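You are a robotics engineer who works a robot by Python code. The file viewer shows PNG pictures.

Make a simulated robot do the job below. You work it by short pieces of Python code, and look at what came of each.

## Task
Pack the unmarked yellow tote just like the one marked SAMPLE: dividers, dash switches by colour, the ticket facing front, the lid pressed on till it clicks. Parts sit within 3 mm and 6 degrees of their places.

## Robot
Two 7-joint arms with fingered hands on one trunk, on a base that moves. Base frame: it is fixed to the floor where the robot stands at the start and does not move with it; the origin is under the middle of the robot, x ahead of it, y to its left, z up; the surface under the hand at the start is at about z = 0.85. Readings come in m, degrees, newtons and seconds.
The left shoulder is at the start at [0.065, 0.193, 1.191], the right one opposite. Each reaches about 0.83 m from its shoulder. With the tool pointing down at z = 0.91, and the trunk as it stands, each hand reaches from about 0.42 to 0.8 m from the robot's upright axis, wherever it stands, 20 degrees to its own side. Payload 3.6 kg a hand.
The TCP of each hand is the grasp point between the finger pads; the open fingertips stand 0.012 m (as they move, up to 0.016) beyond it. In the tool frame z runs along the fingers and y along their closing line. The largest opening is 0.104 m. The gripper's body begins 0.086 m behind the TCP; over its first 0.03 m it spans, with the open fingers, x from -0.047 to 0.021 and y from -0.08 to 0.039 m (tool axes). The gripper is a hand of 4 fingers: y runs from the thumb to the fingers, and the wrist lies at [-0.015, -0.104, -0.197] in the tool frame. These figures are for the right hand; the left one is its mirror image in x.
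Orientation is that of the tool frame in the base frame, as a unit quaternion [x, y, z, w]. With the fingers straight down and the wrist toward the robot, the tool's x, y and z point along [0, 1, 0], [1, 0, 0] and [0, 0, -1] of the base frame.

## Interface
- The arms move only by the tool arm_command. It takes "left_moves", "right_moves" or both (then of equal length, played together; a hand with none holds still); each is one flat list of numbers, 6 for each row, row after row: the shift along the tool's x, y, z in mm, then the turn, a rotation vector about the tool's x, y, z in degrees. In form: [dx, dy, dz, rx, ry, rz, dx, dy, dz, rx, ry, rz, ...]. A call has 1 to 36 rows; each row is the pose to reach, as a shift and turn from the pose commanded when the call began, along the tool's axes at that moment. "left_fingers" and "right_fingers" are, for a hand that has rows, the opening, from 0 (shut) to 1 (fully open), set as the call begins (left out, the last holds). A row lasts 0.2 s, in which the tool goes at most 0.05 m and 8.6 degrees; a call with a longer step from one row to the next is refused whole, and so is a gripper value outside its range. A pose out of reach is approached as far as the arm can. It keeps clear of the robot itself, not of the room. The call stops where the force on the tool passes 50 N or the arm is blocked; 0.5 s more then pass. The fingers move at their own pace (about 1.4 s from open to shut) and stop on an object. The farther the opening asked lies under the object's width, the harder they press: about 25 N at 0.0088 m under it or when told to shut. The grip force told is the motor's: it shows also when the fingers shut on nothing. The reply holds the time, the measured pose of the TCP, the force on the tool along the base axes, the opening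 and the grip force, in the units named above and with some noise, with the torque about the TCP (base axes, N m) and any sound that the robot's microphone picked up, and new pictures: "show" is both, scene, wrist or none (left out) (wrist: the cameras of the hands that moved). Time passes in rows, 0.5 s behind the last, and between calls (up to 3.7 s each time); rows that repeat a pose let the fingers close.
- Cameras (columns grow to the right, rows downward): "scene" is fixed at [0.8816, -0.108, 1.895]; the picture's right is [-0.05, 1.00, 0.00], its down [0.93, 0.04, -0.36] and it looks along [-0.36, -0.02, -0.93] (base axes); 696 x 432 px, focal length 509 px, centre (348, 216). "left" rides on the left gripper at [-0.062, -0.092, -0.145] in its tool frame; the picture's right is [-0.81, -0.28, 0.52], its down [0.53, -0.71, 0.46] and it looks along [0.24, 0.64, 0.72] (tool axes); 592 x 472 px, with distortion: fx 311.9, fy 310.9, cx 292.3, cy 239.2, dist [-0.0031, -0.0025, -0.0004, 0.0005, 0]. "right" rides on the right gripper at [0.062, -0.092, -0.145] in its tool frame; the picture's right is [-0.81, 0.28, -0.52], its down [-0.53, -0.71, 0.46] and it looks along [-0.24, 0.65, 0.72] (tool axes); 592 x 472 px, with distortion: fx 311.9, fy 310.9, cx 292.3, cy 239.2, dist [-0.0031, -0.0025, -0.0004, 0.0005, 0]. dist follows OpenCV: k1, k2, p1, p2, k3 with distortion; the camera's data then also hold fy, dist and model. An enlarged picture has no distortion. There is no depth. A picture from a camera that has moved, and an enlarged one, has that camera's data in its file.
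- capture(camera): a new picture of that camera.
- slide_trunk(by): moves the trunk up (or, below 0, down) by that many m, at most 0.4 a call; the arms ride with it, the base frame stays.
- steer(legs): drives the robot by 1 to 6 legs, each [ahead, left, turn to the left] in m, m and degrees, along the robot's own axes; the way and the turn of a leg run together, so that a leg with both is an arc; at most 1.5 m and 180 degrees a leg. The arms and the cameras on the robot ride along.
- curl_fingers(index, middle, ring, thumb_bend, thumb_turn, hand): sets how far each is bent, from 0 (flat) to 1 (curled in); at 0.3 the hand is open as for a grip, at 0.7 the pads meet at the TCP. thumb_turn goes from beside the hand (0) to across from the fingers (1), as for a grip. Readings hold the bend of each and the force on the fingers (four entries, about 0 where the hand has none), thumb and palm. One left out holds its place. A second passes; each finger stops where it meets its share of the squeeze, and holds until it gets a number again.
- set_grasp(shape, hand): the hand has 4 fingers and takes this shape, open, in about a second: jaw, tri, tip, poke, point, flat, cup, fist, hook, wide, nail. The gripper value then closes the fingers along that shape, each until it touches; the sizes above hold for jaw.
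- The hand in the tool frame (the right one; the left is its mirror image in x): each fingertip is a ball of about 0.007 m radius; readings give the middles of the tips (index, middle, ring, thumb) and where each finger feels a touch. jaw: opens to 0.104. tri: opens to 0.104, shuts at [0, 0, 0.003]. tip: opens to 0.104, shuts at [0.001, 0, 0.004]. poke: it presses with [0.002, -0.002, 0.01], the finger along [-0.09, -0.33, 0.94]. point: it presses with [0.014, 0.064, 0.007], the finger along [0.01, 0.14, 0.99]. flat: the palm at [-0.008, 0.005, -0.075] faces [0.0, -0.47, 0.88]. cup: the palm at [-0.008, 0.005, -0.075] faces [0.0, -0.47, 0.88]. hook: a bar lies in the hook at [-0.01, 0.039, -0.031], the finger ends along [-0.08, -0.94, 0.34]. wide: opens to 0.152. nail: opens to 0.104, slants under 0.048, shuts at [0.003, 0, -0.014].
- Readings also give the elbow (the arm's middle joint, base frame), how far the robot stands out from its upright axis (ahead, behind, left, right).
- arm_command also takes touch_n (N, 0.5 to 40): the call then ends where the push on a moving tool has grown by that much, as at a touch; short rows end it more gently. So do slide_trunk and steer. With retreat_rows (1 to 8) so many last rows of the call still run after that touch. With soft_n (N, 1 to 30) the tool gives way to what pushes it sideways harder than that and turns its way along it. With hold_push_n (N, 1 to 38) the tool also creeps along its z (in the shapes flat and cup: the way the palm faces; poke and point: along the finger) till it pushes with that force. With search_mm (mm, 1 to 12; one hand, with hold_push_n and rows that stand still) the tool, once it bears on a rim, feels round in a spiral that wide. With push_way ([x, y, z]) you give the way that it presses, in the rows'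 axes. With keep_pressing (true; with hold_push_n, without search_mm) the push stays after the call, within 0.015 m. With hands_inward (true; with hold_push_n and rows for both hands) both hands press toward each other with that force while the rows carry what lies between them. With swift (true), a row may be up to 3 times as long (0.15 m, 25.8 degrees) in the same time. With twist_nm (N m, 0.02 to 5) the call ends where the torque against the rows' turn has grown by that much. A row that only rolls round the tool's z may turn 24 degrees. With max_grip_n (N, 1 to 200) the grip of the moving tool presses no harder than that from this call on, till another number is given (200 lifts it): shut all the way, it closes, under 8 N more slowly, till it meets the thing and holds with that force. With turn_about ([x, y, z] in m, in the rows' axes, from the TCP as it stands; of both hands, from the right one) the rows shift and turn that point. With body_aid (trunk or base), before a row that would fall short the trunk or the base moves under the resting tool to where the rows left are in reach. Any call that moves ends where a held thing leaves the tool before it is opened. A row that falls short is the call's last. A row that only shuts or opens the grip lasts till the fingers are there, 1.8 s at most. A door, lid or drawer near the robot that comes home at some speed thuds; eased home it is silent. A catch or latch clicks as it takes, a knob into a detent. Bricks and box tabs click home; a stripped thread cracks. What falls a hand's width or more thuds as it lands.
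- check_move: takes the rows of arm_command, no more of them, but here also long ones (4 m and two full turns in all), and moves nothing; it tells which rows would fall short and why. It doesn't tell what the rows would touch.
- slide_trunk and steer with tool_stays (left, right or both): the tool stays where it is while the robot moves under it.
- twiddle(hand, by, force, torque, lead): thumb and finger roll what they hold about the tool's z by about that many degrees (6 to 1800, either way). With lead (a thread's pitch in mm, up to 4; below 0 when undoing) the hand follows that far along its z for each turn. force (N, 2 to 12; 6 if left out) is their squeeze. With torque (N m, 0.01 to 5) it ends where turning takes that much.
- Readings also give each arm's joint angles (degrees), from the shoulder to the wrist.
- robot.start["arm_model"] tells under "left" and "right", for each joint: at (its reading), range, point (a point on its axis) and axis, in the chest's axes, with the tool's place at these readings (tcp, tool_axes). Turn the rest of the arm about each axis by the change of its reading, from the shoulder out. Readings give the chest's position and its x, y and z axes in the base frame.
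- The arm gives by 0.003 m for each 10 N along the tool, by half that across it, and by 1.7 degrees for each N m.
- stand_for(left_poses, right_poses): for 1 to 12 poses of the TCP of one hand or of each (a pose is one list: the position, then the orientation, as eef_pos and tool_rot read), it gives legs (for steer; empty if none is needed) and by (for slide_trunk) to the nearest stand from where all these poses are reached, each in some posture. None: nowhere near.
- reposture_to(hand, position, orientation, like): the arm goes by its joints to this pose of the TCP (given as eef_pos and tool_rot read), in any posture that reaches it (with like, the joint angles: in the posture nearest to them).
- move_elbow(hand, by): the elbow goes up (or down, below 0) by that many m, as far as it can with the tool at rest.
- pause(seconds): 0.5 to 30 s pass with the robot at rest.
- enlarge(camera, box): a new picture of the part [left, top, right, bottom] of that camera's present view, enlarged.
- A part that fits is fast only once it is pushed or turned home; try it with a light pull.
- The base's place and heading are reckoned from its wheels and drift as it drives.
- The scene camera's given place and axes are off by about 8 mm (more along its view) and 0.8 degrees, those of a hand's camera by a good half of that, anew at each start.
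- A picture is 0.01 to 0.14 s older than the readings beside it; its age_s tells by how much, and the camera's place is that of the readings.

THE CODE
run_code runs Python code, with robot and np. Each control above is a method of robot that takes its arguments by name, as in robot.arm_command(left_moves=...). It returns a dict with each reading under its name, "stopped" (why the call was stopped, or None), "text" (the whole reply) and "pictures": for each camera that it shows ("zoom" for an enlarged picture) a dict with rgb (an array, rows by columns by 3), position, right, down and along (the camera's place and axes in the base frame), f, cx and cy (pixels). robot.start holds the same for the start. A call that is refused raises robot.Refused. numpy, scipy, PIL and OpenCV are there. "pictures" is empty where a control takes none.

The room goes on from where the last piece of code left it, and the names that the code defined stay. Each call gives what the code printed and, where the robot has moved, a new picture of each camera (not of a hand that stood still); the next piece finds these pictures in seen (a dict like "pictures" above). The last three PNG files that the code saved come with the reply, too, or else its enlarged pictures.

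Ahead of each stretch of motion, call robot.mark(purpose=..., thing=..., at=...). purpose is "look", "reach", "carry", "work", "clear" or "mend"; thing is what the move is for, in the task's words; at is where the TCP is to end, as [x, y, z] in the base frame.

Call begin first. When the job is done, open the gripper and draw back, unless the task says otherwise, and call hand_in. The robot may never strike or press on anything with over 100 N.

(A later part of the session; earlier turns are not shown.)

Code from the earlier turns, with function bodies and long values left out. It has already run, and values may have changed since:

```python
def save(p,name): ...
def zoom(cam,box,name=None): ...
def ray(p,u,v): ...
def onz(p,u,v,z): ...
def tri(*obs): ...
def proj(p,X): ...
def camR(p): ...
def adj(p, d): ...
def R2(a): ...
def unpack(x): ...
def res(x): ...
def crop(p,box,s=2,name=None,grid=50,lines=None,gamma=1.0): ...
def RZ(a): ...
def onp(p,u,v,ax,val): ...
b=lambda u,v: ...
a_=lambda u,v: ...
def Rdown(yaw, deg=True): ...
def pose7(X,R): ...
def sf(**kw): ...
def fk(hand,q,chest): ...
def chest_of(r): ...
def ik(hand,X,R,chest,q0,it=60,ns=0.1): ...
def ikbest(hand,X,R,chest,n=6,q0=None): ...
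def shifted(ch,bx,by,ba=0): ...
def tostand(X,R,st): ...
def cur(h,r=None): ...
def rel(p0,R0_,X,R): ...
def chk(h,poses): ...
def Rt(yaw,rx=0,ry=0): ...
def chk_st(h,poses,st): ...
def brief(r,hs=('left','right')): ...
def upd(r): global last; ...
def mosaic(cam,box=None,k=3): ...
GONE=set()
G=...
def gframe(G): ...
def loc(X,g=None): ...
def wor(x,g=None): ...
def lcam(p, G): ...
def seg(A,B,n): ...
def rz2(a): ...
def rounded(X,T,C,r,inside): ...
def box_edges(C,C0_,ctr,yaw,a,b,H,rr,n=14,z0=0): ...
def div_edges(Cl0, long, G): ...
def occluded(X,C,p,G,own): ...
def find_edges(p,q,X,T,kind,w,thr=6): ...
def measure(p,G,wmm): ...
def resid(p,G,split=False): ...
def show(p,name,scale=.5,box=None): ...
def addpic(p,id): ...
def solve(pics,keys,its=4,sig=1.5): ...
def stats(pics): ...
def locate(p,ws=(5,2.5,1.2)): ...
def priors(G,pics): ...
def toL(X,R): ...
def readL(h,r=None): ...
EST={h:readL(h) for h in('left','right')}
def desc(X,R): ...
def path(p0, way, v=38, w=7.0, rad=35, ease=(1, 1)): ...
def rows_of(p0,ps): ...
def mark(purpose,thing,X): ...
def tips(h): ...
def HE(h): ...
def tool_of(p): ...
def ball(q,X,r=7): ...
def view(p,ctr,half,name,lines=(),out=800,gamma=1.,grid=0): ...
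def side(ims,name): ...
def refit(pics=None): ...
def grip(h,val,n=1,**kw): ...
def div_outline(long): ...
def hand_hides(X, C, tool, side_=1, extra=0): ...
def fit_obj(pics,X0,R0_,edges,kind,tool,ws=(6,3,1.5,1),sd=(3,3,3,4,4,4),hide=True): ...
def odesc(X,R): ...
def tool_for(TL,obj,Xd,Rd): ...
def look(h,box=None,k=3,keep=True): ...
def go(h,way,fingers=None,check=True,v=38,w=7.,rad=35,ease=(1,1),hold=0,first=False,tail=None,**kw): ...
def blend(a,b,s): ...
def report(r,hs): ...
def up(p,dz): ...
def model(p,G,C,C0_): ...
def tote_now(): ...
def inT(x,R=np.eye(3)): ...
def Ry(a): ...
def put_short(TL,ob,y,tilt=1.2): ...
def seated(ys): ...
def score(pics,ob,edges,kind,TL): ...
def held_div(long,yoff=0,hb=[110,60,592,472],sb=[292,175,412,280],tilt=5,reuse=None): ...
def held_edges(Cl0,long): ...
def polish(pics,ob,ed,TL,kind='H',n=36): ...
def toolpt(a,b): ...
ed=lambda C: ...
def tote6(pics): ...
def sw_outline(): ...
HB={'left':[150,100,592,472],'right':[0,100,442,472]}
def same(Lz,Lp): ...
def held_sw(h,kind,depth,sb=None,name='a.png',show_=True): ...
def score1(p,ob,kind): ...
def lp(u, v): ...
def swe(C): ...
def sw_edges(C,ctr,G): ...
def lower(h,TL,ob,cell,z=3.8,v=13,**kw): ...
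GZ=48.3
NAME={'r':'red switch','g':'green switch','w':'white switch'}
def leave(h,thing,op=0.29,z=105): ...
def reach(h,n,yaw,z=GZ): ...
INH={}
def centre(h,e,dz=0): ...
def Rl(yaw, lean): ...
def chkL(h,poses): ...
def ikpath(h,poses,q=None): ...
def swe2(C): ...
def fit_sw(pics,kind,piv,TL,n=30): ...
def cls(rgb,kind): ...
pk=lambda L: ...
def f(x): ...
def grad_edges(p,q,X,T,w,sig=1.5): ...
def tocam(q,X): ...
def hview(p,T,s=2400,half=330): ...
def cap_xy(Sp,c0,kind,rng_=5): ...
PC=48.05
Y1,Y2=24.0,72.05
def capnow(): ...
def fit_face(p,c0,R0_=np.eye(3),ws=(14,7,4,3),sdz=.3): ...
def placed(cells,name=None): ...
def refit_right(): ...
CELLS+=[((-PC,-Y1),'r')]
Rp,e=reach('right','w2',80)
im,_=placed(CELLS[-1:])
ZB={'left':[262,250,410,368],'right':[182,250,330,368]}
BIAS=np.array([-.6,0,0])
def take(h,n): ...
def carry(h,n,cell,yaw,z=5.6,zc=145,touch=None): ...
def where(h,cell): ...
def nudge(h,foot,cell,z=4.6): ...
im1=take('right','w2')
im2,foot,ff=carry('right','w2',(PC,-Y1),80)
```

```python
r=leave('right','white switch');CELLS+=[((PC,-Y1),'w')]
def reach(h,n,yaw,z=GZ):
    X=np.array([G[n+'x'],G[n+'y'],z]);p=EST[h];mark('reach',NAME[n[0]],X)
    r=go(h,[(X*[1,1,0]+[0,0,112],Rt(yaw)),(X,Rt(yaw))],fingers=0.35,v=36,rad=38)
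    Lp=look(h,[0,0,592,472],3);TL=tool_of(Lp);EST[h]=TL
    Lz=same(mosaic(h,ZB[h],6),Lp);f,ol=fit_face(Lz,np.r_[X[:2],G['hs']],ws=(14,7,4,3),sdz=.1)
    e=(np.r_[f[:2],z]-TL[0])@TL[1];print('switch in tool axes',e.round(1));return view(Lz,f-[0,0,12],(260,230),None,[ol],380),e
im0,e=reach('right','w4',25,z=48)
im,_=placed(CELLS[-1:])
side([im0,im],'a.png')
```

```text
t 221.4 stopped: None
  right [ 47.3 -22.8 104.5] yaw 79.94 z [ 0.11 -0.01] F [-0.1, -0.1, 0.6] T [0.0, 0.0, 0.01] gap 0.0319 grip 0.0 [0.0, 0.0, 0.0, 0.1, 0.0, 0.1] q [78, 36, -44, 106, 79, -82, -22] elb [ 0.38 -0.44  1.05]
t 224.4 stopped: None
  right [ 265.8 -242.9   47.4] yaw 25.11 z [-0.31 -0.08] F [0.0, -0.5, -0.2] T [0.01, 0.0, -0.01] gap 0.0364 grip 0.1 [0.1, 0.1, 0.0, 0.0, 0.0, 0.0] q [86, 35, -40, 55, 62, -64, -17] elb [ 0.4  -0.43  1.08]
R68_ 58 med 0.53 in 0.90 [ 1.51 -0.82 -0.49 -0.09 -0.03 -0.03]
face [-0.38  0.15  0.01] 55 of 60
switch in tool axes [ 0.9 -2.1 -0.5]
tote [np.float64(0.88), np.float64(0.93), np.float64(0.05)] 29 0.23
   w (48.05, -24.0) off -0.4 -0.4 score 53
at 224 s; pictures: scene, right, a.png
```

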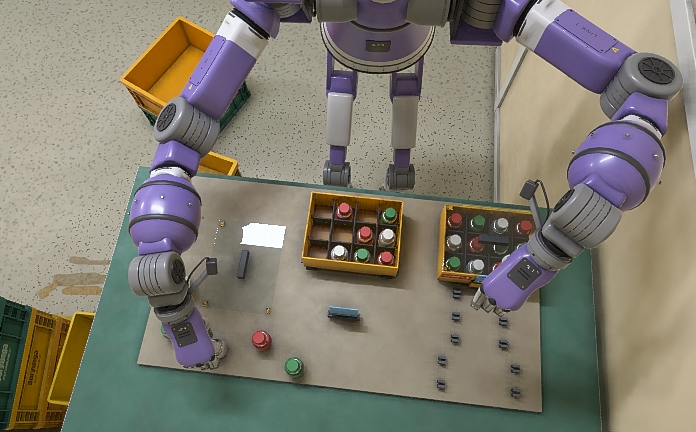

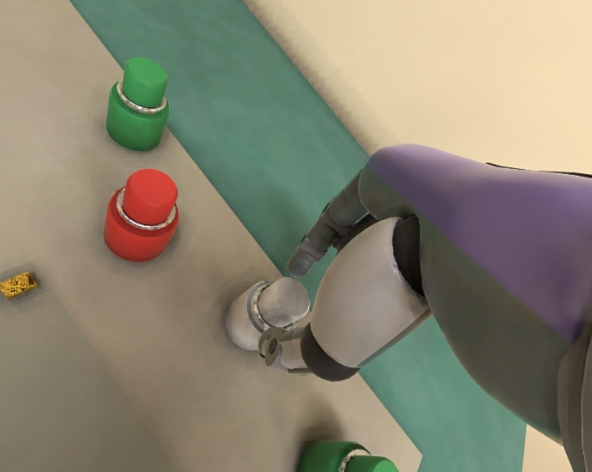

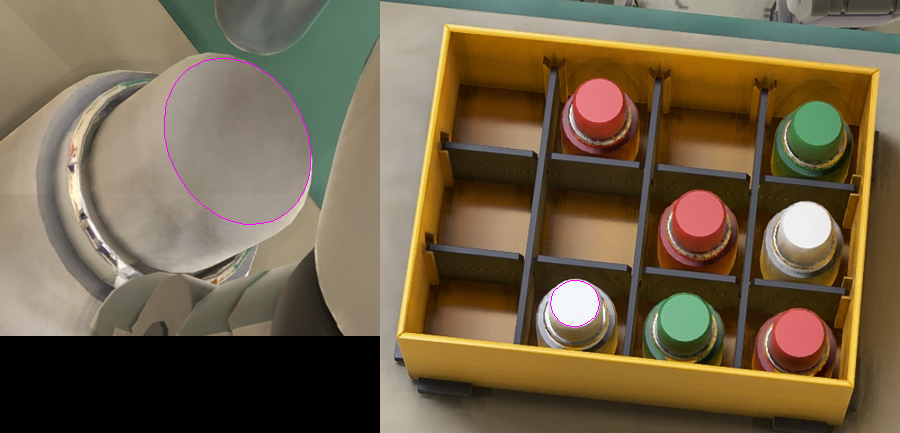

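```python
def centre(h,e,dz=0):
    d=np.array([e[0]-.2,e[1]-.4,0]);p=EST[h]
    if np.linalg.norm(d)<1.5: return
    d*=1+.3/np.linalg.norm(d)
    return go(h,[(p[0]+p[1]@d+[0,0,dz],p[1])],v=6)
r=centre('right',e,.5)
im1=take('right','w4')
im2,foot,ff=carry('right','w4',(-PC,Y1),80,z=6)
side(im1+im2,'a.png')
```

```text
t 225.3 stopped: None
  right [ 261.7 -241.8   49.5] yaw 25.11 z [-0.26  0.02] F [-0.8, 0.0, 0.5] T [-0.03, 0.0, 0.02] gap 0.0364 grip 0.1 [0.1, 0.0, 0.1, 0.0, 0.0, 0.0] q [85, 35, -39, 57, 62, -64, -16] elb [ 0.4  -0.44  1.07]
t 227.4 stopped: None
  right [ 261.5 -241.9   49.3] yaw 25.11 z [-0.31 -0.08] F [0.1, 0.8, 0.2] T [0.0, 0.01, -0.05] gap 0.0187 grip 9.5 [9.0, 0.0, 0.0, 0.0, 9.0, 0.1] q [85, 35, -39, 57, 62, -64, -16] elb [ 0.39 -0.44  1.07]
   left_mean force [0.16, -0.08, 0.07]
   right_mean force [-0.08, -0.02, 0.06]
   right_touch [[0.0, 0.0116, 0.0038], None, None, [0.0005, -0.0124, 0.0032]]
right tip [[-0.1, 15.0, 3.8], [-8.2, -2.0, -55.0], [-25.5, -6.7, -63.8], [0.3, -17.9, 2.9]] [0.63, 0.98, 1.0, 0.62, 1.0]
R69_ 46 med 0.54 in 0.91 [ 1.81 -1.27 -0.56 -0.07 -0.05 -0.08]
face [-0.04 -0.71  0.01] 36 of 60
tool [ 262.9 -242.9   48.7] yaw 25.04 z [-0.28 -0.02] in hand [-0.7  0.2 48.6]
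t 233.4 stopped: None
  right [-50.2  23.9  53.1] yaw 80.51 z [0.01 0.23] F [0.1, -0.2, -0.2] T [0.01, 0.0, 0.0] gap 0.0187 grip 10.0 [9.0, 0.0, 0.1, 0.0, 8.9, 0.0] q [69, 36, -52, 124, 65, -76, -7] elb [ 0.35 -0.44  1.01]
   right_touch [[0.0004, 0.0114, 0.0038], None, None, [0.0013, -0.012, 0.003]]
R70_ 40 med 0.47 in 0.97 [ 1.28 -0.15  0.55 -0.   -0.07 -0.06]
face [-2.18 -3.09  4.25] 41 of 60
tool [-49.5  23.5  53.1] yaw 80.33 z [0.03 0.19] foot off [-0.9 -1.2  0.5] face off [-3.1 -4.2  4.7]
at 233 s; pictures: scene, right, a.png
```

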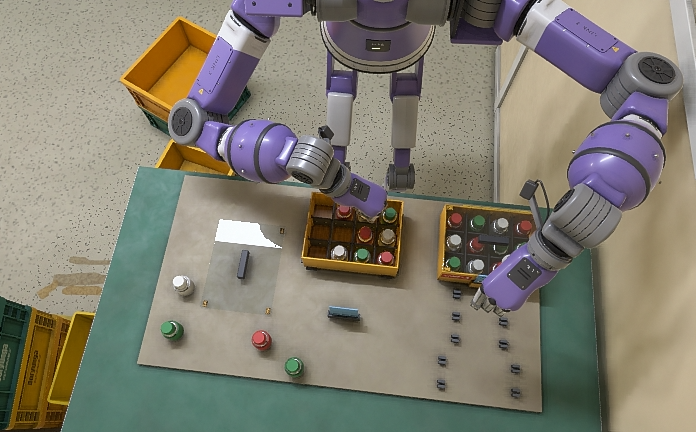

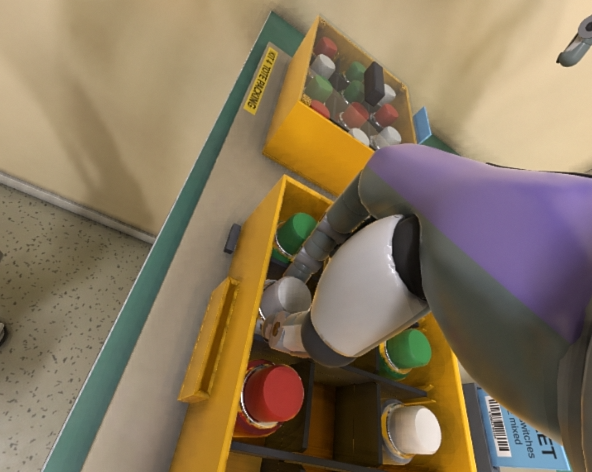

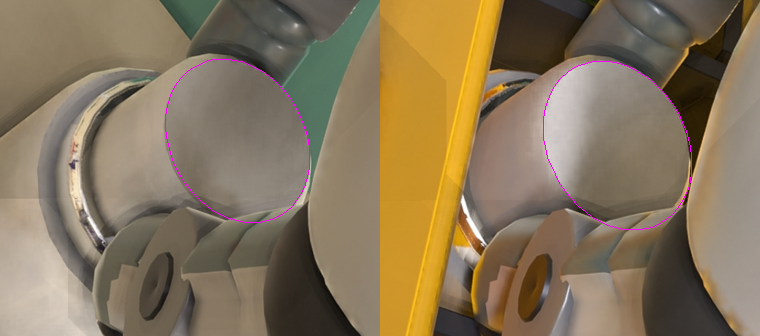

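```python
BIAS=np.array([-.2,0,0])
r=nudge('right',foot,(-PC,Y1),z=4.8)
r=leave('right','white switch');CELLS+=[((-PC,Y1),'w')]
im0,e=reach('right','g2',15,z=48.3)
im,_=placed(CELLS[-1:])
side([im0,im],'a.png')
```

```text
t 234.1 stopped: None
  right [-49.   24.6  54.2] yaw 80.39 z [0.01 0.23] F [0.2, 0.1, -0.3] T [-0.03, 0.01, 0.03] gap 0.0187 grip 10.2 [8.9, 0.0, 0.1, 0.0, 8.9, 0.1] q [69, 36, -52, 123, 65, -76, -7] elb [ 0.35 -0.44  1.01]
   right_touch [[0.0002, 0.011, 0.0038], None, None, [0.0011, -0.0123, 0.0035]]
t 236.5 stopped: None
  right [-48.7  24.6 106.2] yaw 80.39 z [0.01 0.23] F [0.1, 0.5, -0.4] T [-0.01, -0.02, 0.0] gap 0.0309 grip 0.0 [0.1, 0.1, 0.1, 0.0, 0.0, 0.0] q [75, 34, -49, 126, 71, -82, -3] elb [ 0.37 -0.43  1.03]
t 239.7 stopped: None
  right [280.3 -85.7  48.2] yaw 14.89 z [ 0.37 -0.27] F [-0.8, 0.2, 0.3] T [-0.01, -0.02, 0.0] gap 0.0358 grip 0.1 [0.0, 0.0, 0.0, 0.1, 0.0, 0.0] q [89, 19, -48, 58, 41, -64, 15] elb [ 0.43 -0.35  1.07]
R71_ 41 med 0.40 in 0.98 [ 0.58 -1.07  0.29 -0.07 -0.01  0.02]
face [0.07 0.03 0.02] 44 of 60
switch in tool axes [0.2 0.4 0.5]
tote [np.float64(0.87), np.float64(0.89), np.float64(0.06)] 32 0.19
   w (-48.05, 24.0) off -0.3 -0.2 score 54
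at 240 s; pictures: scene, right, a.png
```

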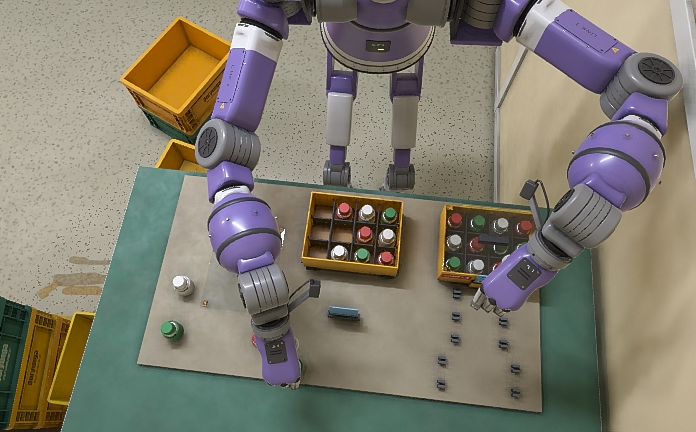

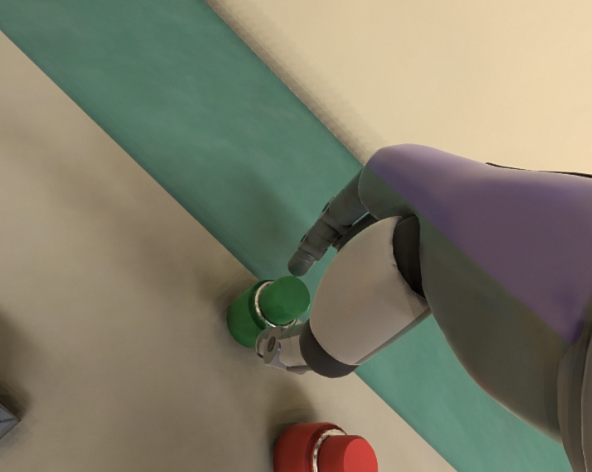

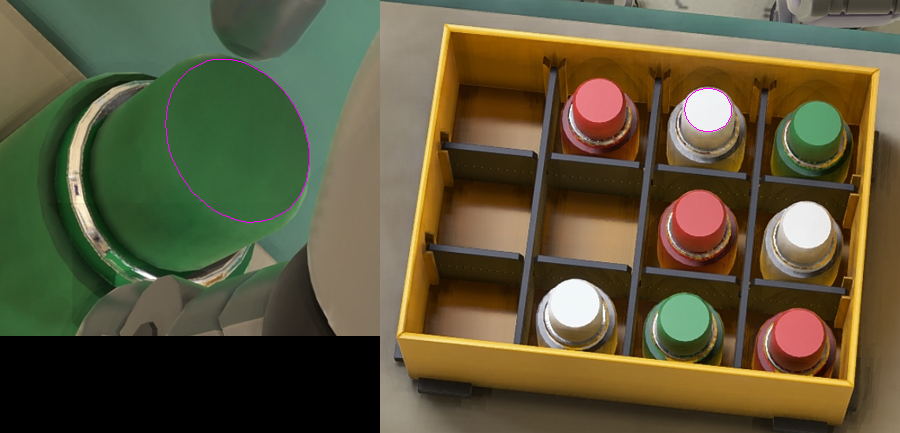

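```python
def where(h,cell):
    Lp=look(h,[0,0,592,472],3);TL=tool_of(Lp);EST[h]=TL
    Lz=same(mosaic(h,ZB[h],6),Lp)
    foot=TL[0]+TL[1]@INH[h];c0=inT([cell[0],cell[1],4.])[0]+BIAS
    f,ol=fit_face(Lz,foot+[0,0,G['hs']],ws=(12,7,4,3),sdz=.2)
    print('tool',desc(*TL),'foot off',(foot-c0).round(1),'face off',(f-c0-[0,0,G['hs']]).round(1))
    return [view(Lz,foot+[0,0,G['hs']-12],(260,230),None,[ol],380)],foot,f-[0,0,G['hs']]
im1=take('right','g2')
im2,foot,ff=carry('right','g2',(0,-Y1),45,z=5.8)
side(im1+im2,'a.png')
```

```text
t 241.5 stopped: None
  right [280.2 -86.1  48.3] yaw 14.89 z [ 0.37 -0.27] F [-0.5, 0.8, 0.0] T [0.03, 0.03, -0.01] gap 0.0204 grip 10.1 [9.2, 0.0, 0.1, 0.0, 9.4, 0.0] q [89, 19, -48, 58, 41, -65, 15] elb [ 0.43 -0.36  1.07]
   left_mean force [-0.03, -0.2, -0.19]
   right_mean force [-0.22, 0.15, 0.13]
   right_touch [[0.0009, 0.0118, 0.0043], None, None, [0.0001, -0.0109, 0.0035]]
right tip [[1.2, 16.3, 4.3], [-8.5, -3.0, -54.4], [-24.7, -5.9, -62.1], [-0.1, -17.5, 4.0]] [0.62, 0.97, 1.0, 0.63, 1.0]
R72_ 27 med 0.36 in 0.93 [ 0.51 -0.83  0.49 -0.07 -0.01  0.02]
face [1.19 0.52 0.01] 35 of 60
tool [281.2 -84.6  49.1] yaw 14.92 z [ 0.26 -0.3 ] in hand [ 0.5  1.4 49.1]
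t 246.4 stopped: None
  right [  0.6 -23.5  55.7] yaw 44.83 z [-0.09  0.4 ] F [-0.2, 0.0, -0.4] T [-0.01, -0.01, 0.0] gap 0.0204 grip 9.9 [9.1, 0.0, 0.0, 0.1, 9.2, 0.0] q [65, 41, -48, 128, 46, -79, 24] elb [ 0.33 -0.46  1.01]
   right_touch [[0.0017, 0.0121, 0.0042], None, None, [0.0, -0.0111, 0.0028]]
R73_ 75 med 0.28 in 0.99 [ 1.41 -0.2  -0.16 -0.05 -0.06 -0.03]
face [-0.29 -0.7   0.98] 49 of 60
tool [  1.3 -24.1  55.2] yaw 44.82 z [-0.04  0.32] foot off [1.2 0.6 2.2] face off [ 1.  -0.1  3.1]
at 246 s; pictures: scene, right, a.png
```

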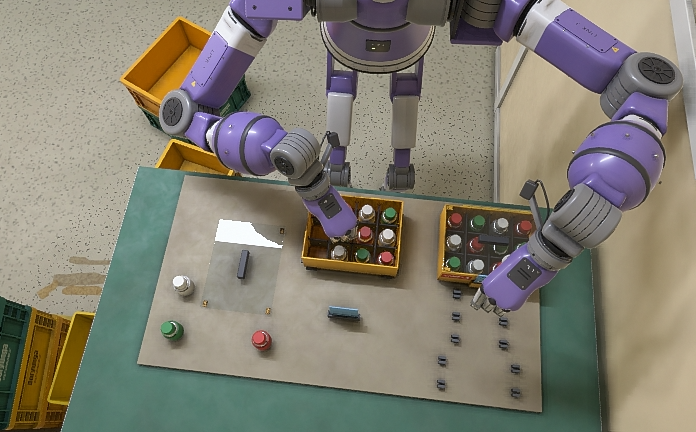

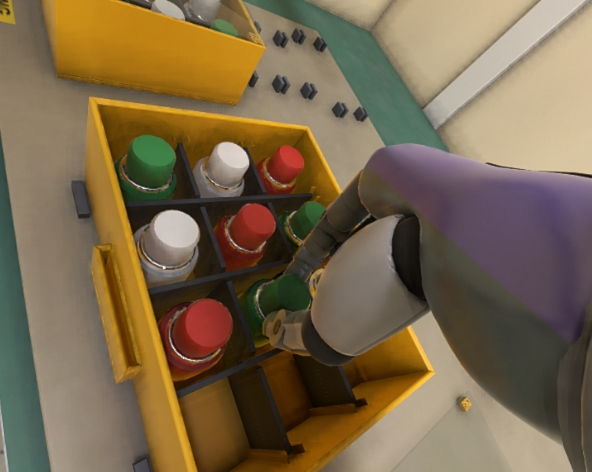

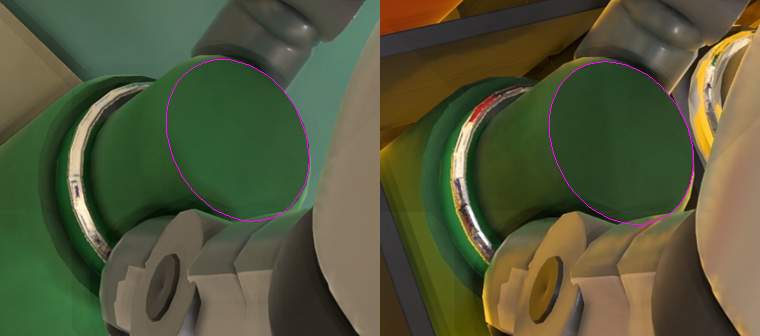

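```python
r=nudge('right',foot,(0,-Y1),z=4.4)
r=leave('right','green switch');CELLS+=[((0,-Y1),'g')]
im0,e=reach('right','r4',5,z=49)
im,_=placed(CELLS[-1:])
side([im0,im],'a.png')
p=EST['right']
for yaw in(-45,135):
    print(yaw,chkL('right',[(p[0]*[1,1,0]+[0,0,145],p[1]),(np.array([100,-100,145.]),Rt(yaw/2)),(np.array([48,-72,145.]),Rt(yaw)),(np.array([48,-72,62.]),Rt(yaw))]))
```

```text
t 246.8 stopped: None
  right [ -1.6 -23.8  54.6] yaw 44.83 z [-0.09  0.4 ] F [0.0, 0.1, 0.0] T [-0.01, 0.03, 0.02] gap 0.0204 grip 10.3 [9.0, 0.0, 0.0, 0.0, 9.2, 0.1] q [65, 41, -48, 128, 46, -79, 24] elb [ 0.33 -0.46  1.01]
   right_touch [[0.0008, 0.0118, 0.0043], None, None, [-0.0002, -0.0111, 0.003]]
t 249.0 stopped: None
  right [ -1.2 -25.5 104.8] yaw 44.83 z [-0.09  0.4 ] F [0.4, 0.0, 1.0] T [0.0, 0.01, -0.01] gap 0.03 grip 0.0 [0.0, 0.0, 0.0, 0.1, 0.0, 0.0] q [71, 40, -45, 130, 52, -86, 27] elb [ 0.35 -0.46  1.03]
t 251.9 stopped: None
  right [ 239.6 -156.7   50.6] yaw 5.39 z [ 0.01 -0.16] F [0.0, 0.5, 0.8] T [-0.01, -0.02, 0.03] gap 0.0356 grip 0.0 [0.0, 0.0, 0.0, 0.0, 0.0, 0.0] q [80, 31, -43, 78, 37, -72, 27] elb [ 0.39 -0.42  1.05]
R74_ 50 med 0.22 in 0.96 [ 0.88  0.55 -0.62  0.09 -0.02  0.03]
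face [ 0.05 -0.13  0.  ] 52 of 60
switch in tool axes [-0.4 -1.6  0.8]
tote [np.float64(0.87), np.float64(0.91), np.float64(0.06)] 33 0.18
   g (0, -24.0) off -1.0 -0.7 score 58
-45 every row is in reach
135 every row is in reach
at 252 s; pictures: scene, right, a.png
```

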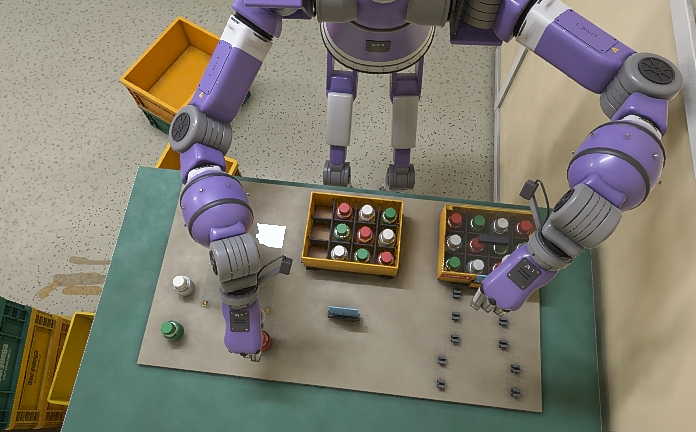

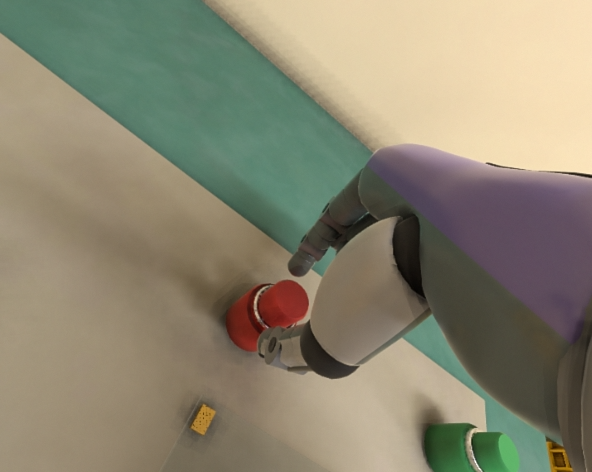

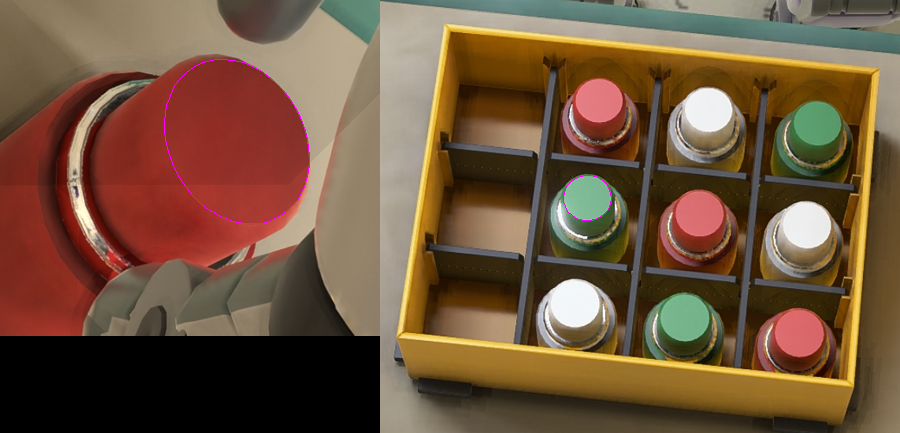

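```python
BIAS=np.array([-.6,.6,0])
r=centre('right',e,0)
im1=take('right','r4')
im2,foot,ff=carry('right','r4',(PC,-Y2),-45,z=70-INH['right'][2])
side(im1+im2,'a.png')
```

```text
t 252.6 stopped: None
  right [ 237.  -156.6   50.4] yaw 5.23 z [ 0.09 -0.07] F [-0.7, 0.7, -0.5] T [0.01, 0.02, 0.01] gap 0.0356 grip 0.0 [0.0, 0.0, 0.0, 0.0, 0.1, 0.1] q [80, 32, -43, 78, 37, -72, 27] elb [ 0.39 -0.42  1.05]
t 254.5 stopped: None
  right [ 236.9 -156.5   50.1] yaw 5.39 z [ 0.01 -0.16] F [0.5, -0.1, -0.4] T [0.01, 0.02, -0.02] gap 0.0192 grip 10.0 [8.9, 0.0, 0.0, 0.0, 8.9, 0.0] q [80, 32, -43, 78, 37, -72, 27] elb [ 0.39 -0.42  1.05]
   left_mean force [-0.06, 0.02, 0.07]
   right_mean force [-0.09, 0.19, 0.02]
   right_touch [[-0.0001, 0.0119, 0.004], None, None, [-0.0008, -0.0122, 0.0037]]
right tip [[-0.7, 16.4, 3.9], [-8.5, -4.7, -55.6], [-24.6, -6.1, -62.3], [0.4, -17.4, 2.4]] [0.62, 0.99, 1.0, 0.63, 1.0]
R75_ 13 med 0.14 in 1.00 [ 0.08 -0.    0.07  0.01 -0.01 -0.01]
face [0.75 0.1  0.01] 44 of 60
tool [ 236.9 -156.8   50.4] yaw 5.41 z [ 0.03 -0.09] in hand [ 0.1  1.  50.4]
t 258.7 stopped: None
  right [ 47.7 -68.8  69.5] yaw -45.07 z [-0.11 -0.3 ] F [-0.2, -0.2, -0.4] T [-0.01, 0.03, 0.02] gap 0.0192 grip 9.8 [8.7, 0.0, 0.0, 0.0, 8.9, 0.0] q [120, 28, -106, 114, 61, -102, 136] elb [ 0.44 -0.4   1.2 ]
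   right_touch [[0.0, 0.0129, 0.0042], None, None, [0.0005, -0.0117, 0.003]]
R76_ 58 med 0.27 in 0.98 [ 1.52 -0.14  0.64  0.02  0.01 -0.03]
face [0.29 1.16 0.92] 50 of 60
tool [ 48.9 -68.6  69.5] yaw -45.01 z [-0.12 -0.22] foot off [ 1.2  1.  15.1] face off [ 1.5  2.2 16. ]
at 259 s; pictures: scene, right, a.png
```

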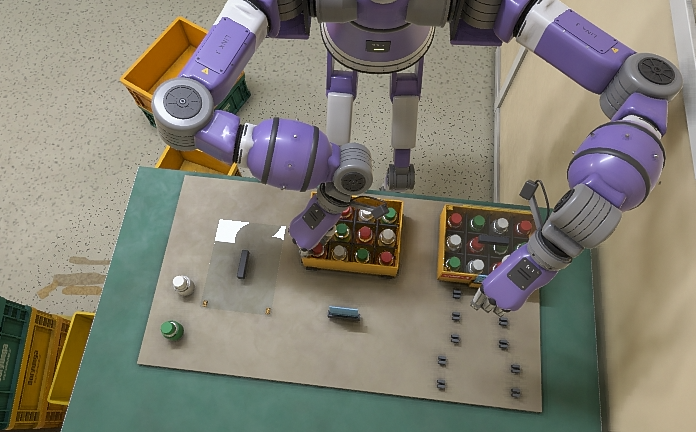

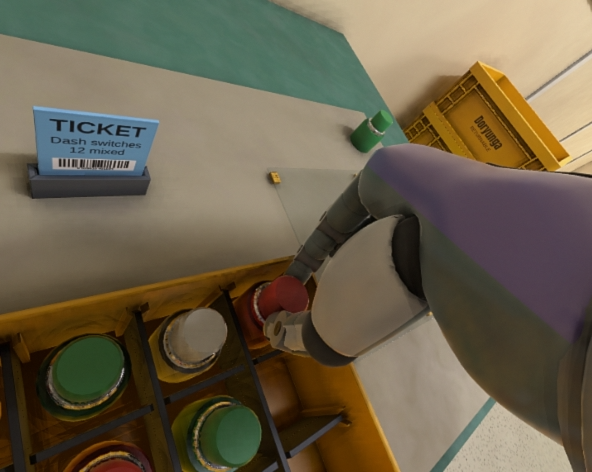

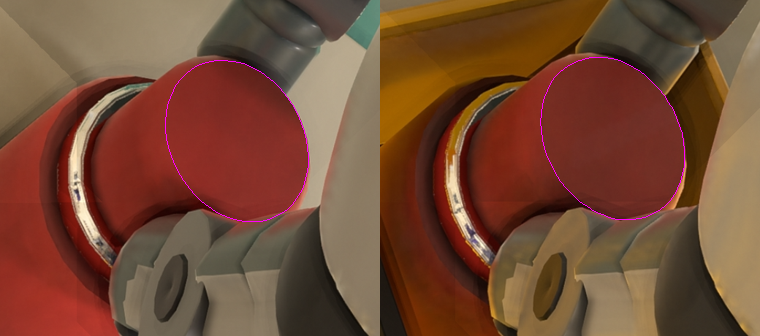

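```python
p=EST['right']
r=go('right',[(p[0]+[-1.5,-1.6,-6.5],p[1])],v=3,touch_n=2)
im2,foot,ff=where('right',(PC,-Y2));side(im2,'a.png')
```

```text
t 259.9 stopped: None
  right [ 45.9 -71.3  62.9] yaw -45.54 z [-0.16 -0.2 ] F [0.7, 0.6, 0.5] T [0.02, -0.01, -0.01] gap 0.0192 grip 10.0 [8.7, 0.0, 0.0, 0.0, 8.8, 0.0] q [119, 28, -107, 114, 60, -102, 136] elb [ 0.44 -0.4   1.2 ]
   right_touch [[-0.0006, 0.0124, 0.004], None, None, [0.0004, -0.0118, 0.0031]]
R77_ 58 med 0.22 in 1.00 [ 0.89  0.47 -0.14  0.06 -0.   -0.01]
face [0.41 1.28 1.09] 44 of 60
tool [ 47.4 -70.2  63.4] yaw -45.50 z [-0.16 -0.18] foot off [-0.3 -0.5  9. ] face off [ 0.1  0.8 10.1]
at 260 s; pictures: scene, right, a.png
```

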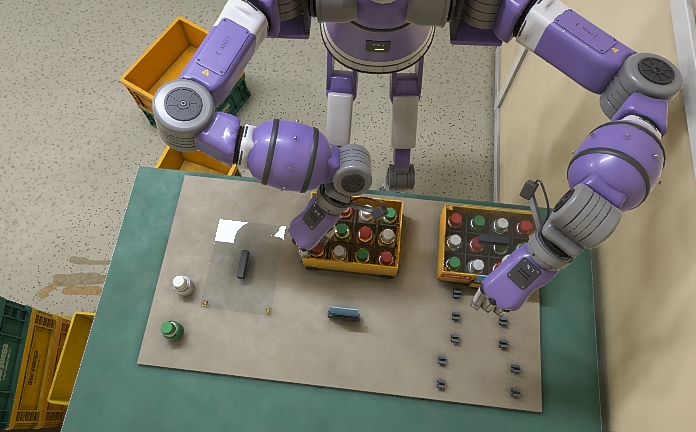

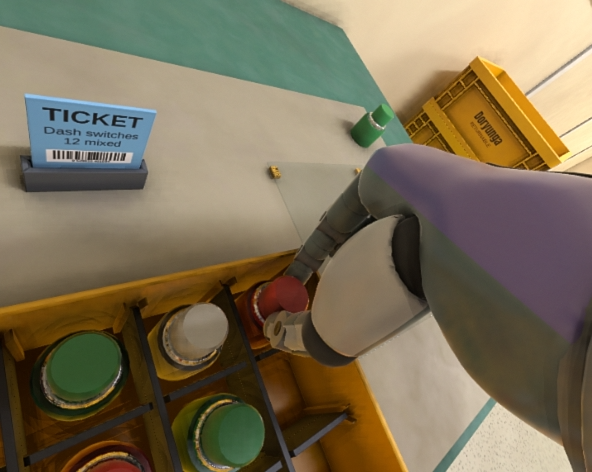

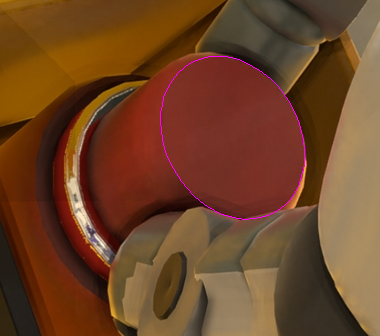

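```python
r=leave('right','red switch',op=0.255,z=110);CELLS+=[((PC,-Y2),'r')]
im0,e=reach('right','w1',35,z=49)
im,_=placed(CELLS[-1:])
side([im0,im],'a.png')
```

```text
t 262.0 stopped: None
  right [ 46.5 -71.1 109.9] yaw -45.43 z [-0.06 -0.15] F [0.3, 0.0, 0.2] T [-0.05, 0.02, 0.01] gap 0.0258 grip 0.2 [0.0, 0.0, 0.1, 0.0, 0.0, 0.0] q [127, 28, -107, 116, 68, -102, 135] elb [ 0.44 -0.39  1.24]
t 265.6 stopped: None
  right [ 147.2 -337.6   49. ] yaw 35.04 z [-0.21  0.1 ] F [-0.3, -0.3, -0.4] T [-0.02, 0.03, -0.03] gap 0.0352 grip 0.1 [0.0, 0.1, 0.0, 0.0, 0.0, 0.0] q [118, 69, -110, 80, 114, -39, -32] elb [ 0.29 -0.55  1.19]
R78_ 18 med 0.15 in 1.00 [-0.04 -0.07 -0.03 -0.02  0.01  0.01]
face [-0.62  1.04  0.01] 57 of 60
switch in tool axes [ 0.6  0.7 -0.4]
tote [np.float64(0.84), np.float64(0.88), np.float64(0.06)] 29 0.24
   r (48.05, -72.05) off -2.6 0.1 score 60
at 266 s; pictures: scene, right, a.png
```

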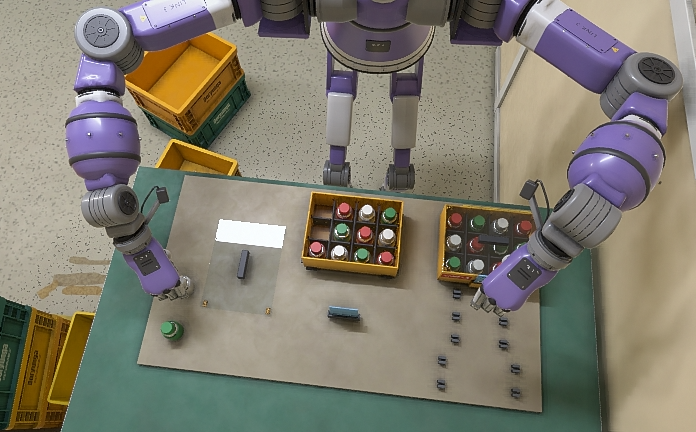

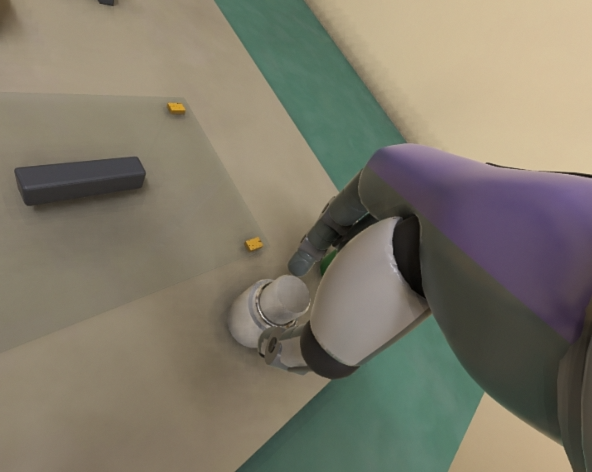

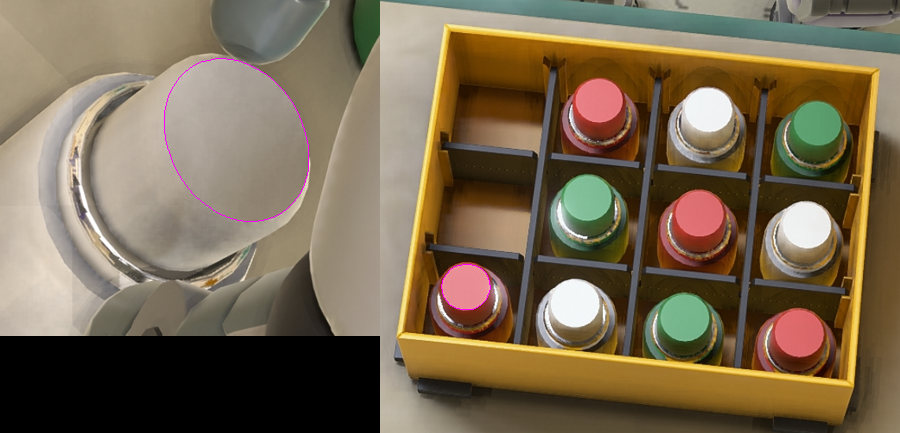

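```python
BIAS=np.array([.2,.2,0])
im1=take('right','w1')
im2,foot,ff=carry('right','w1',(-PC,-Y2),45,z=70-INH['right'][2])
side(im1+im2,'a.png')
```

```text
t 267.4 stopped: None
  right [ 147.1 -337.5   48.8] yaw 35.04 z [-0.26  0.25] F [-0.4, 0.5, 0.0] T [0.01, 0.02, -0.03] gap 0.0177 grip 9.8 [8.9, 0.1, 0.1, 0.1, 8.8, 0.1] q [118, 69, -110, 80, 113, -39, -32] elb [ 0.29 -0.55  1.19]
   left_mean force [-0.1, -0.02, 0.05]
   right_mean force [0.03, 0.13, 0.07]
   right_touch [[0.0014, 0.0092, 0.0042], None, None, [0.0013, -0.013, 0.0031]]
right tip [[0.3, 14.6, 3.8], [-8.0, -3.1, -53.6], [-25.1, -6.9, -61.7], [-0.6, -18.6, 3.0]] [0.63, 0.97, 1.0, 0.62, 1.0]
R79_ 11 med 0.11 in 1.00 [-0.03 -0.07 -0.01 -0.01  0.   -0.  ]
face [-1.63 -0.02  0.02] 41 of 60
tool [ 146.3 -336.8   48.4] yaw 35.02 z [-0.18  0.26] in hand [ 0.6 -1.  48.4]
t 272.7 stopped: None
  right [-46.1 -71.3  67.5] yaw 45.19 z [ 0.17 -0.19] F [0.0, -0.1, -0.6] T [0.04, -0.03, 0.03] gap 0.017 grip 10.1 [9.0, 0.0, 0.0, 0.1, 9.0, 0.0] q [125, 60, -116, 140, 48, -49, 54] elb [ 0.33 -0.53  1.21]
   right_touch [[0.0006, 0.0106, 0.004], None, None, [0.0005, -0.0132, 0.0027]]
R80_ 59 med 0.26 in 0.97 [-0.4  -0.8   0.15 -0.03  0.   -0.01]
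face [-1.72  0.71  1.7 ] 44 of 60
tool [-45.3 -71.3  67.9] yaw 45.06 z [ 0.29 -0.29] foot off [ 0.7 -0.8 15.4] face off [-1.  -0.1 17.2]
at 273 s; pictures: scene, right, a.png
```

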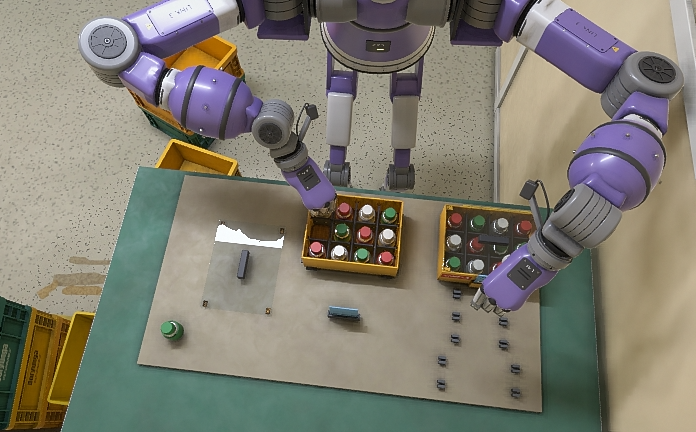

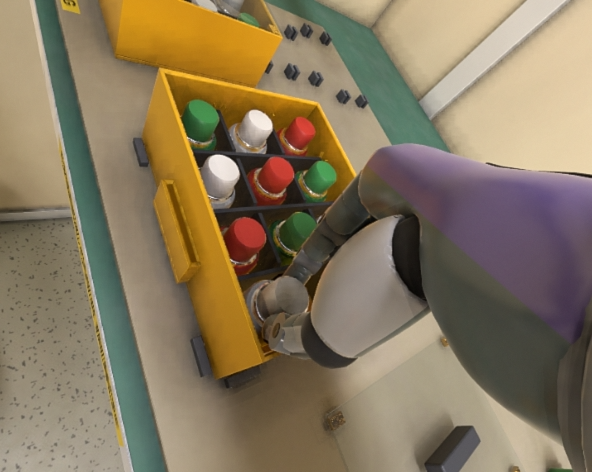

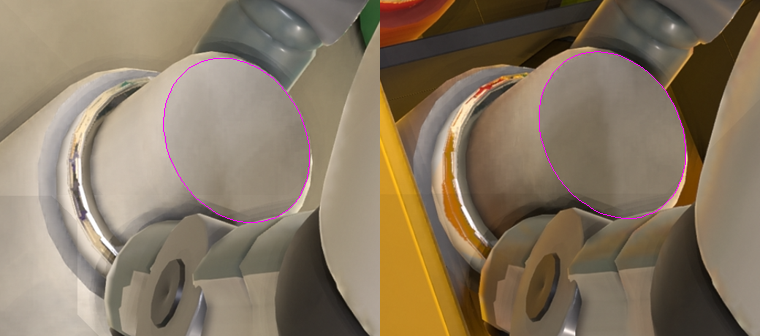

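```python
p=EST['right']
r=go('right',[(p[0]+[-.2,.4,-3.5],p[1])],v=3,touch_n=2)
r=leave('right','white switch',op=0.26,z=110);CELLS+=[((-PC,-Y2),'w')]
im0,e=reach('right','g1',15,z=48.3)
im,_=placed(CELLS[-2:])
side([im0,im],'a.png')
```

```text
t 273.8 stopped: None
  right [-45.2 -70.4  64.5] yaw 44.94 z [ 0.32 -0.12] F [-0.5, -0.2, -0.7] T [0.0, -0.01, 0.01] gap 0.017 grip 9.8 [9.1, 0.0, 0.0, 0.1, 8.8, 0.0] q [124, 60, -116, 140, 47, -49, 54] elb [ 0.33 -0.53  1.21]
   right_touch [[0.0013, 0.0108, 0.0044], None, None, [0.0009, -0.0134, 0.0027]]
t 276.1 stopped: None
  right [-44.7 -71.2 110.8] yaw 44.94 z [ 0.32 -0.12] F [0.1, 0.1, -0.8] T [-0.02, 0.01, 0.03] gap 0.0254 grip 0.0 [0.1, 0.1, 0.1, 0.0, 0.0, 0.0] q [131, 62, -113, 142, 59, -51, 50] elb [ 0.32 -0.54  1.23]
t 279.5 stopped: None
  right [ 239.2 -337.    47.1] yaw 15.21 z [-0.09  0.07] F [0.3, 0.4, 0.7] T [0.02, 0.01, 0.0] gap 0.0373 grip 0.1 [0.0, 0.0, 0.0, 0.1, 0.0, 0.1] q [117, 53, -109, 61, 105, -37, -8] elb [ 0.36 -0.51  1.18]
R81_ 30 med 0.51 in 0.83 [ 1.39 -0.23  0.72 -0.02 -0.08  0.02]
face [-0.02  0.17  0.01] 56 of 60
switch in tool axes [-0.8  0.3 -0.5]
tote [np.float64(0.79), np.float64(0.72), np.float64(0.09)] 30 0.22
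   r (48.05, -72.05) off -2.6 0.0 score 60
   w (-48.05, -72.05) off 1.1 -0.7 score 58
at 280 s; pictures: scene, right, a.png
```

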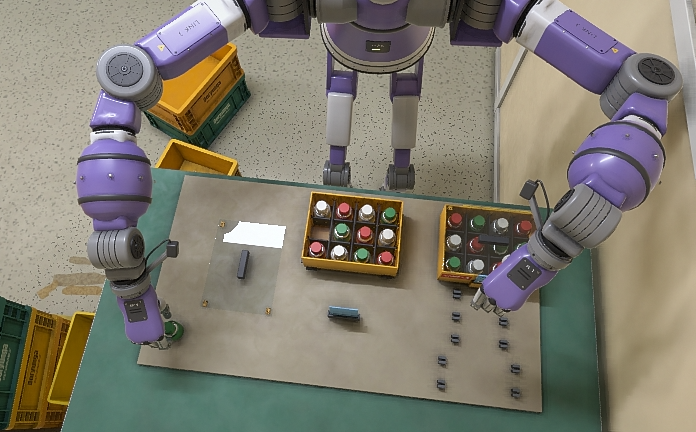

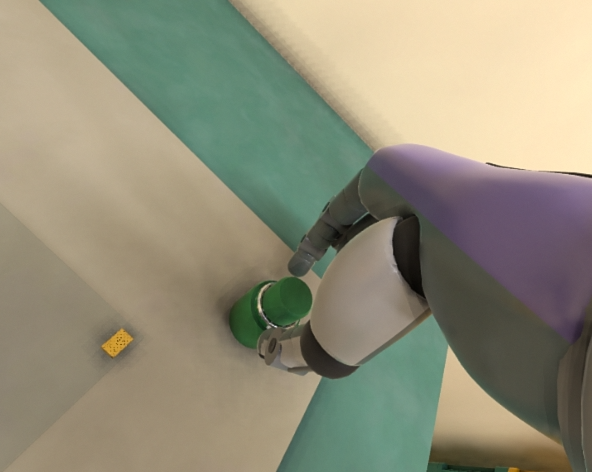

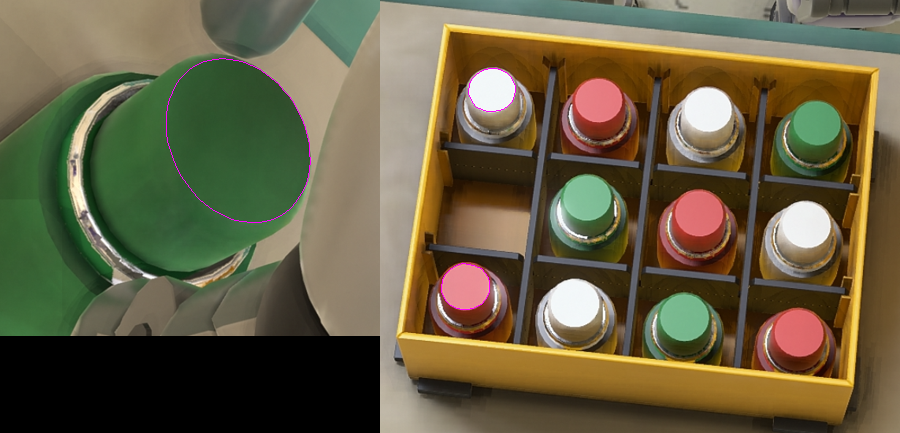

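```python
BIAS=np.array([0.,.2,0])
im1=take('right','g1')
im2,foot,ff=carry('right','g1',(0,-Y2),10,z=6.2)
side(im1+im2,'a.png')
```

```text
t 281.6 stopped: None
  right [ 239.  -337.    47.4] yaw 15.21 z [-0.09  0.07] F [-0.2, 0.7, -0.5] T [0.01, 0.0, -0.01] gap 0.0205 grip 10.7 [9.2, 0.0, 0.0, 0.0, 9.3, 0.0] q [117, 53, -109, 61, 105, -37, -8] elb [ 0.36 -0.5   1.18]
   left_mean force [0.08, 0.13, -0.32]
   right_mean force [0.13, 0.06, 0.09]
   right_touch [[0.0003, 0.0131, 0.004], None, None, [-0.0001, -0.0114, 0.0034]]
right tip [[0.0, 16.8, 4.8], [-8.0, -4.4, -55.5], [-25.2, -6.0, -62.6], [0.2, -16.3, 3.1]] [0.62, 0.99, 1.0, 0.63, 1.0]
R82_ 12 med 0.47 in 1.00 [ 0.84 -0.07  0.77  0.01 -0.09 -0.02]
face [ 2.24 -0.29 -0.  ] 37 of 60
tool [ 238.3 -336.9   48.2] yaw 15.17 z [-0.03  0.04] in hand [-0.9  2.4 48.2]
t 287.2 stopped: None
  right [ -0.1 -71.2  55.2] yaw 10.09 z [-0.12 -0.34] F [0.8, -0.4, -0.1] T [0.0, -0.04, 0.0] gap 0.0205 grip 9.8 [9.0, 0.0, 0.1, 0.0, 9.0, 0.0] q [126, 46, -120, 135, 39, -70, 98] elb [ 0.39 -0.48  1.22]
   right_touch [[0.0004, 0.0128, 0.004], None, None, [0.0005, -0.0098, 0.003]]
R83_ 37 med 0.25 in 0.97 [ 0.72  0.9  -1.31 -0.01  0.01  0.04]
face [ 0.17  0.31 -0.02] 34 of 60
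tool [  0.2 -70.4  54.2] yaw 10.01 z [-0.16 -0.19] foot off [1.7 0.1 2. ] face off [1.8 0.4 2. ]
at 287 s; pictures: scene, right, a.png
```

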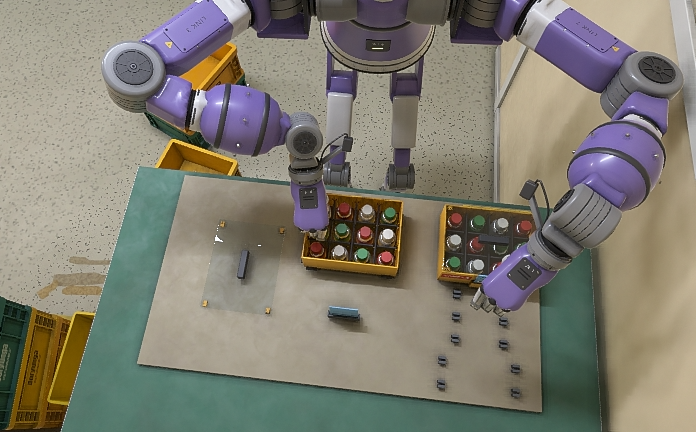

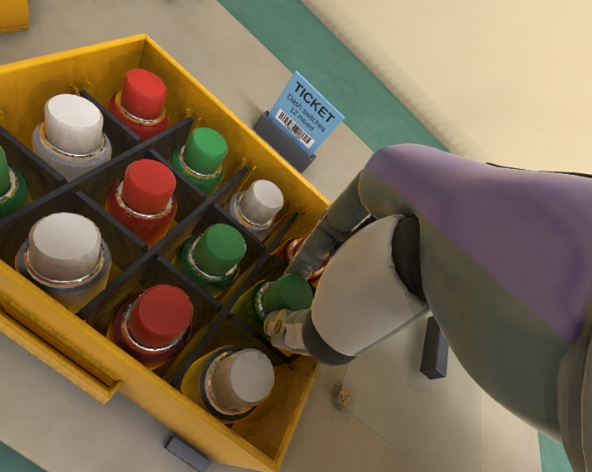

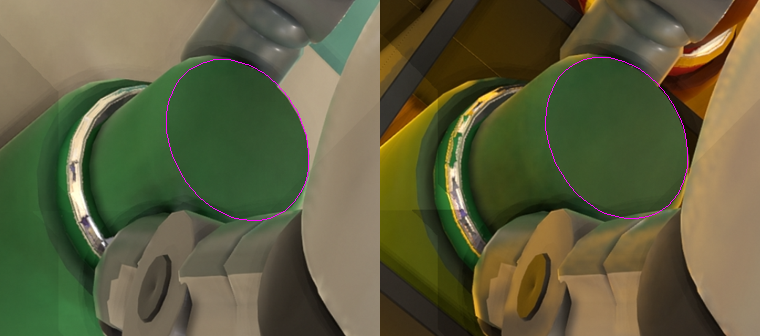

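```python
mark('carry','green switch',EST['right'][0]+[-1.5,0,-1.4])
r=nudge('right',foot-np.array([.4,0,0]),(0,-Y2),z=4.6)
r=leave('right','green switch',z=100)
CELLS+=[((0,-Y2),'g')]
im,offs=placed(CELLS,'a.png')
```

```text
t 288.1 stopped: None
  right [ -1.8 -69.7  52.4] yaw 10.09 z [-0.05 -0.25] F [1.6, -0.1, -0.2] T [-0.01, -0.01, -0.03] gap 0.0188 grip 9.8 [9.4, 0.0, 0.0, 0.0, 10.5, 0.0] q [125, 46, -120, 135, 38, -70, 98] elb [ 0.39 -0.48  1.22]
   right_touch [[0.0005, 0.0132, 0.0037], None, None, [0.0007, -0.0121, 0.0034]]
t 290.4 stopped: None
  right [ -3.  -70.9 100.4] yaw 10.09 z [-0.05 -0.25] F [0.1, 0.9, 0.7] T [0.03, -0.03, 0.01] gap 0.0319 grip 0.1 [0.0, 0.1, 0.0, 0.0, 0.0, 0.0] q [133, 47, -117, 138, 48, -71, 95] elb [ 0.38 -0.48  1.25]
tote [np.float64(0.63), np.float64(0.73), np.float64(0.04)] 39 0.23
   r (0, 24.0) off 0.8 0.9 score 56
   g (48.05, 24.0) off 0.8 -0.6 score 59
   g (-48.05, 72.05) off 1.0 0.6 score 42
   w (0, 72.05) off 0.9 -0.2 score 54
   r (48.05, 72.05) off 2.2 0.8 score 59
   r (-48.05, -24.0) off 0.8 -0.9 score 42
   w (48.05, -24.0) off -0.3 -0.3 score 50
   w (-48.05, 24.0) off -0.1 -0.1 score 44
   g (0, -24.0) off -1.1 -0.6 score 34
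   r (48.05, -72.05) off -2.8 -0.1 score 38
   w (-48.05, -72.05) off -2.9 0.3 score 10
   g (0, -72.05) off -0.4 3.6 score 23
at 290 s; pictures: scene, right, a.png
```

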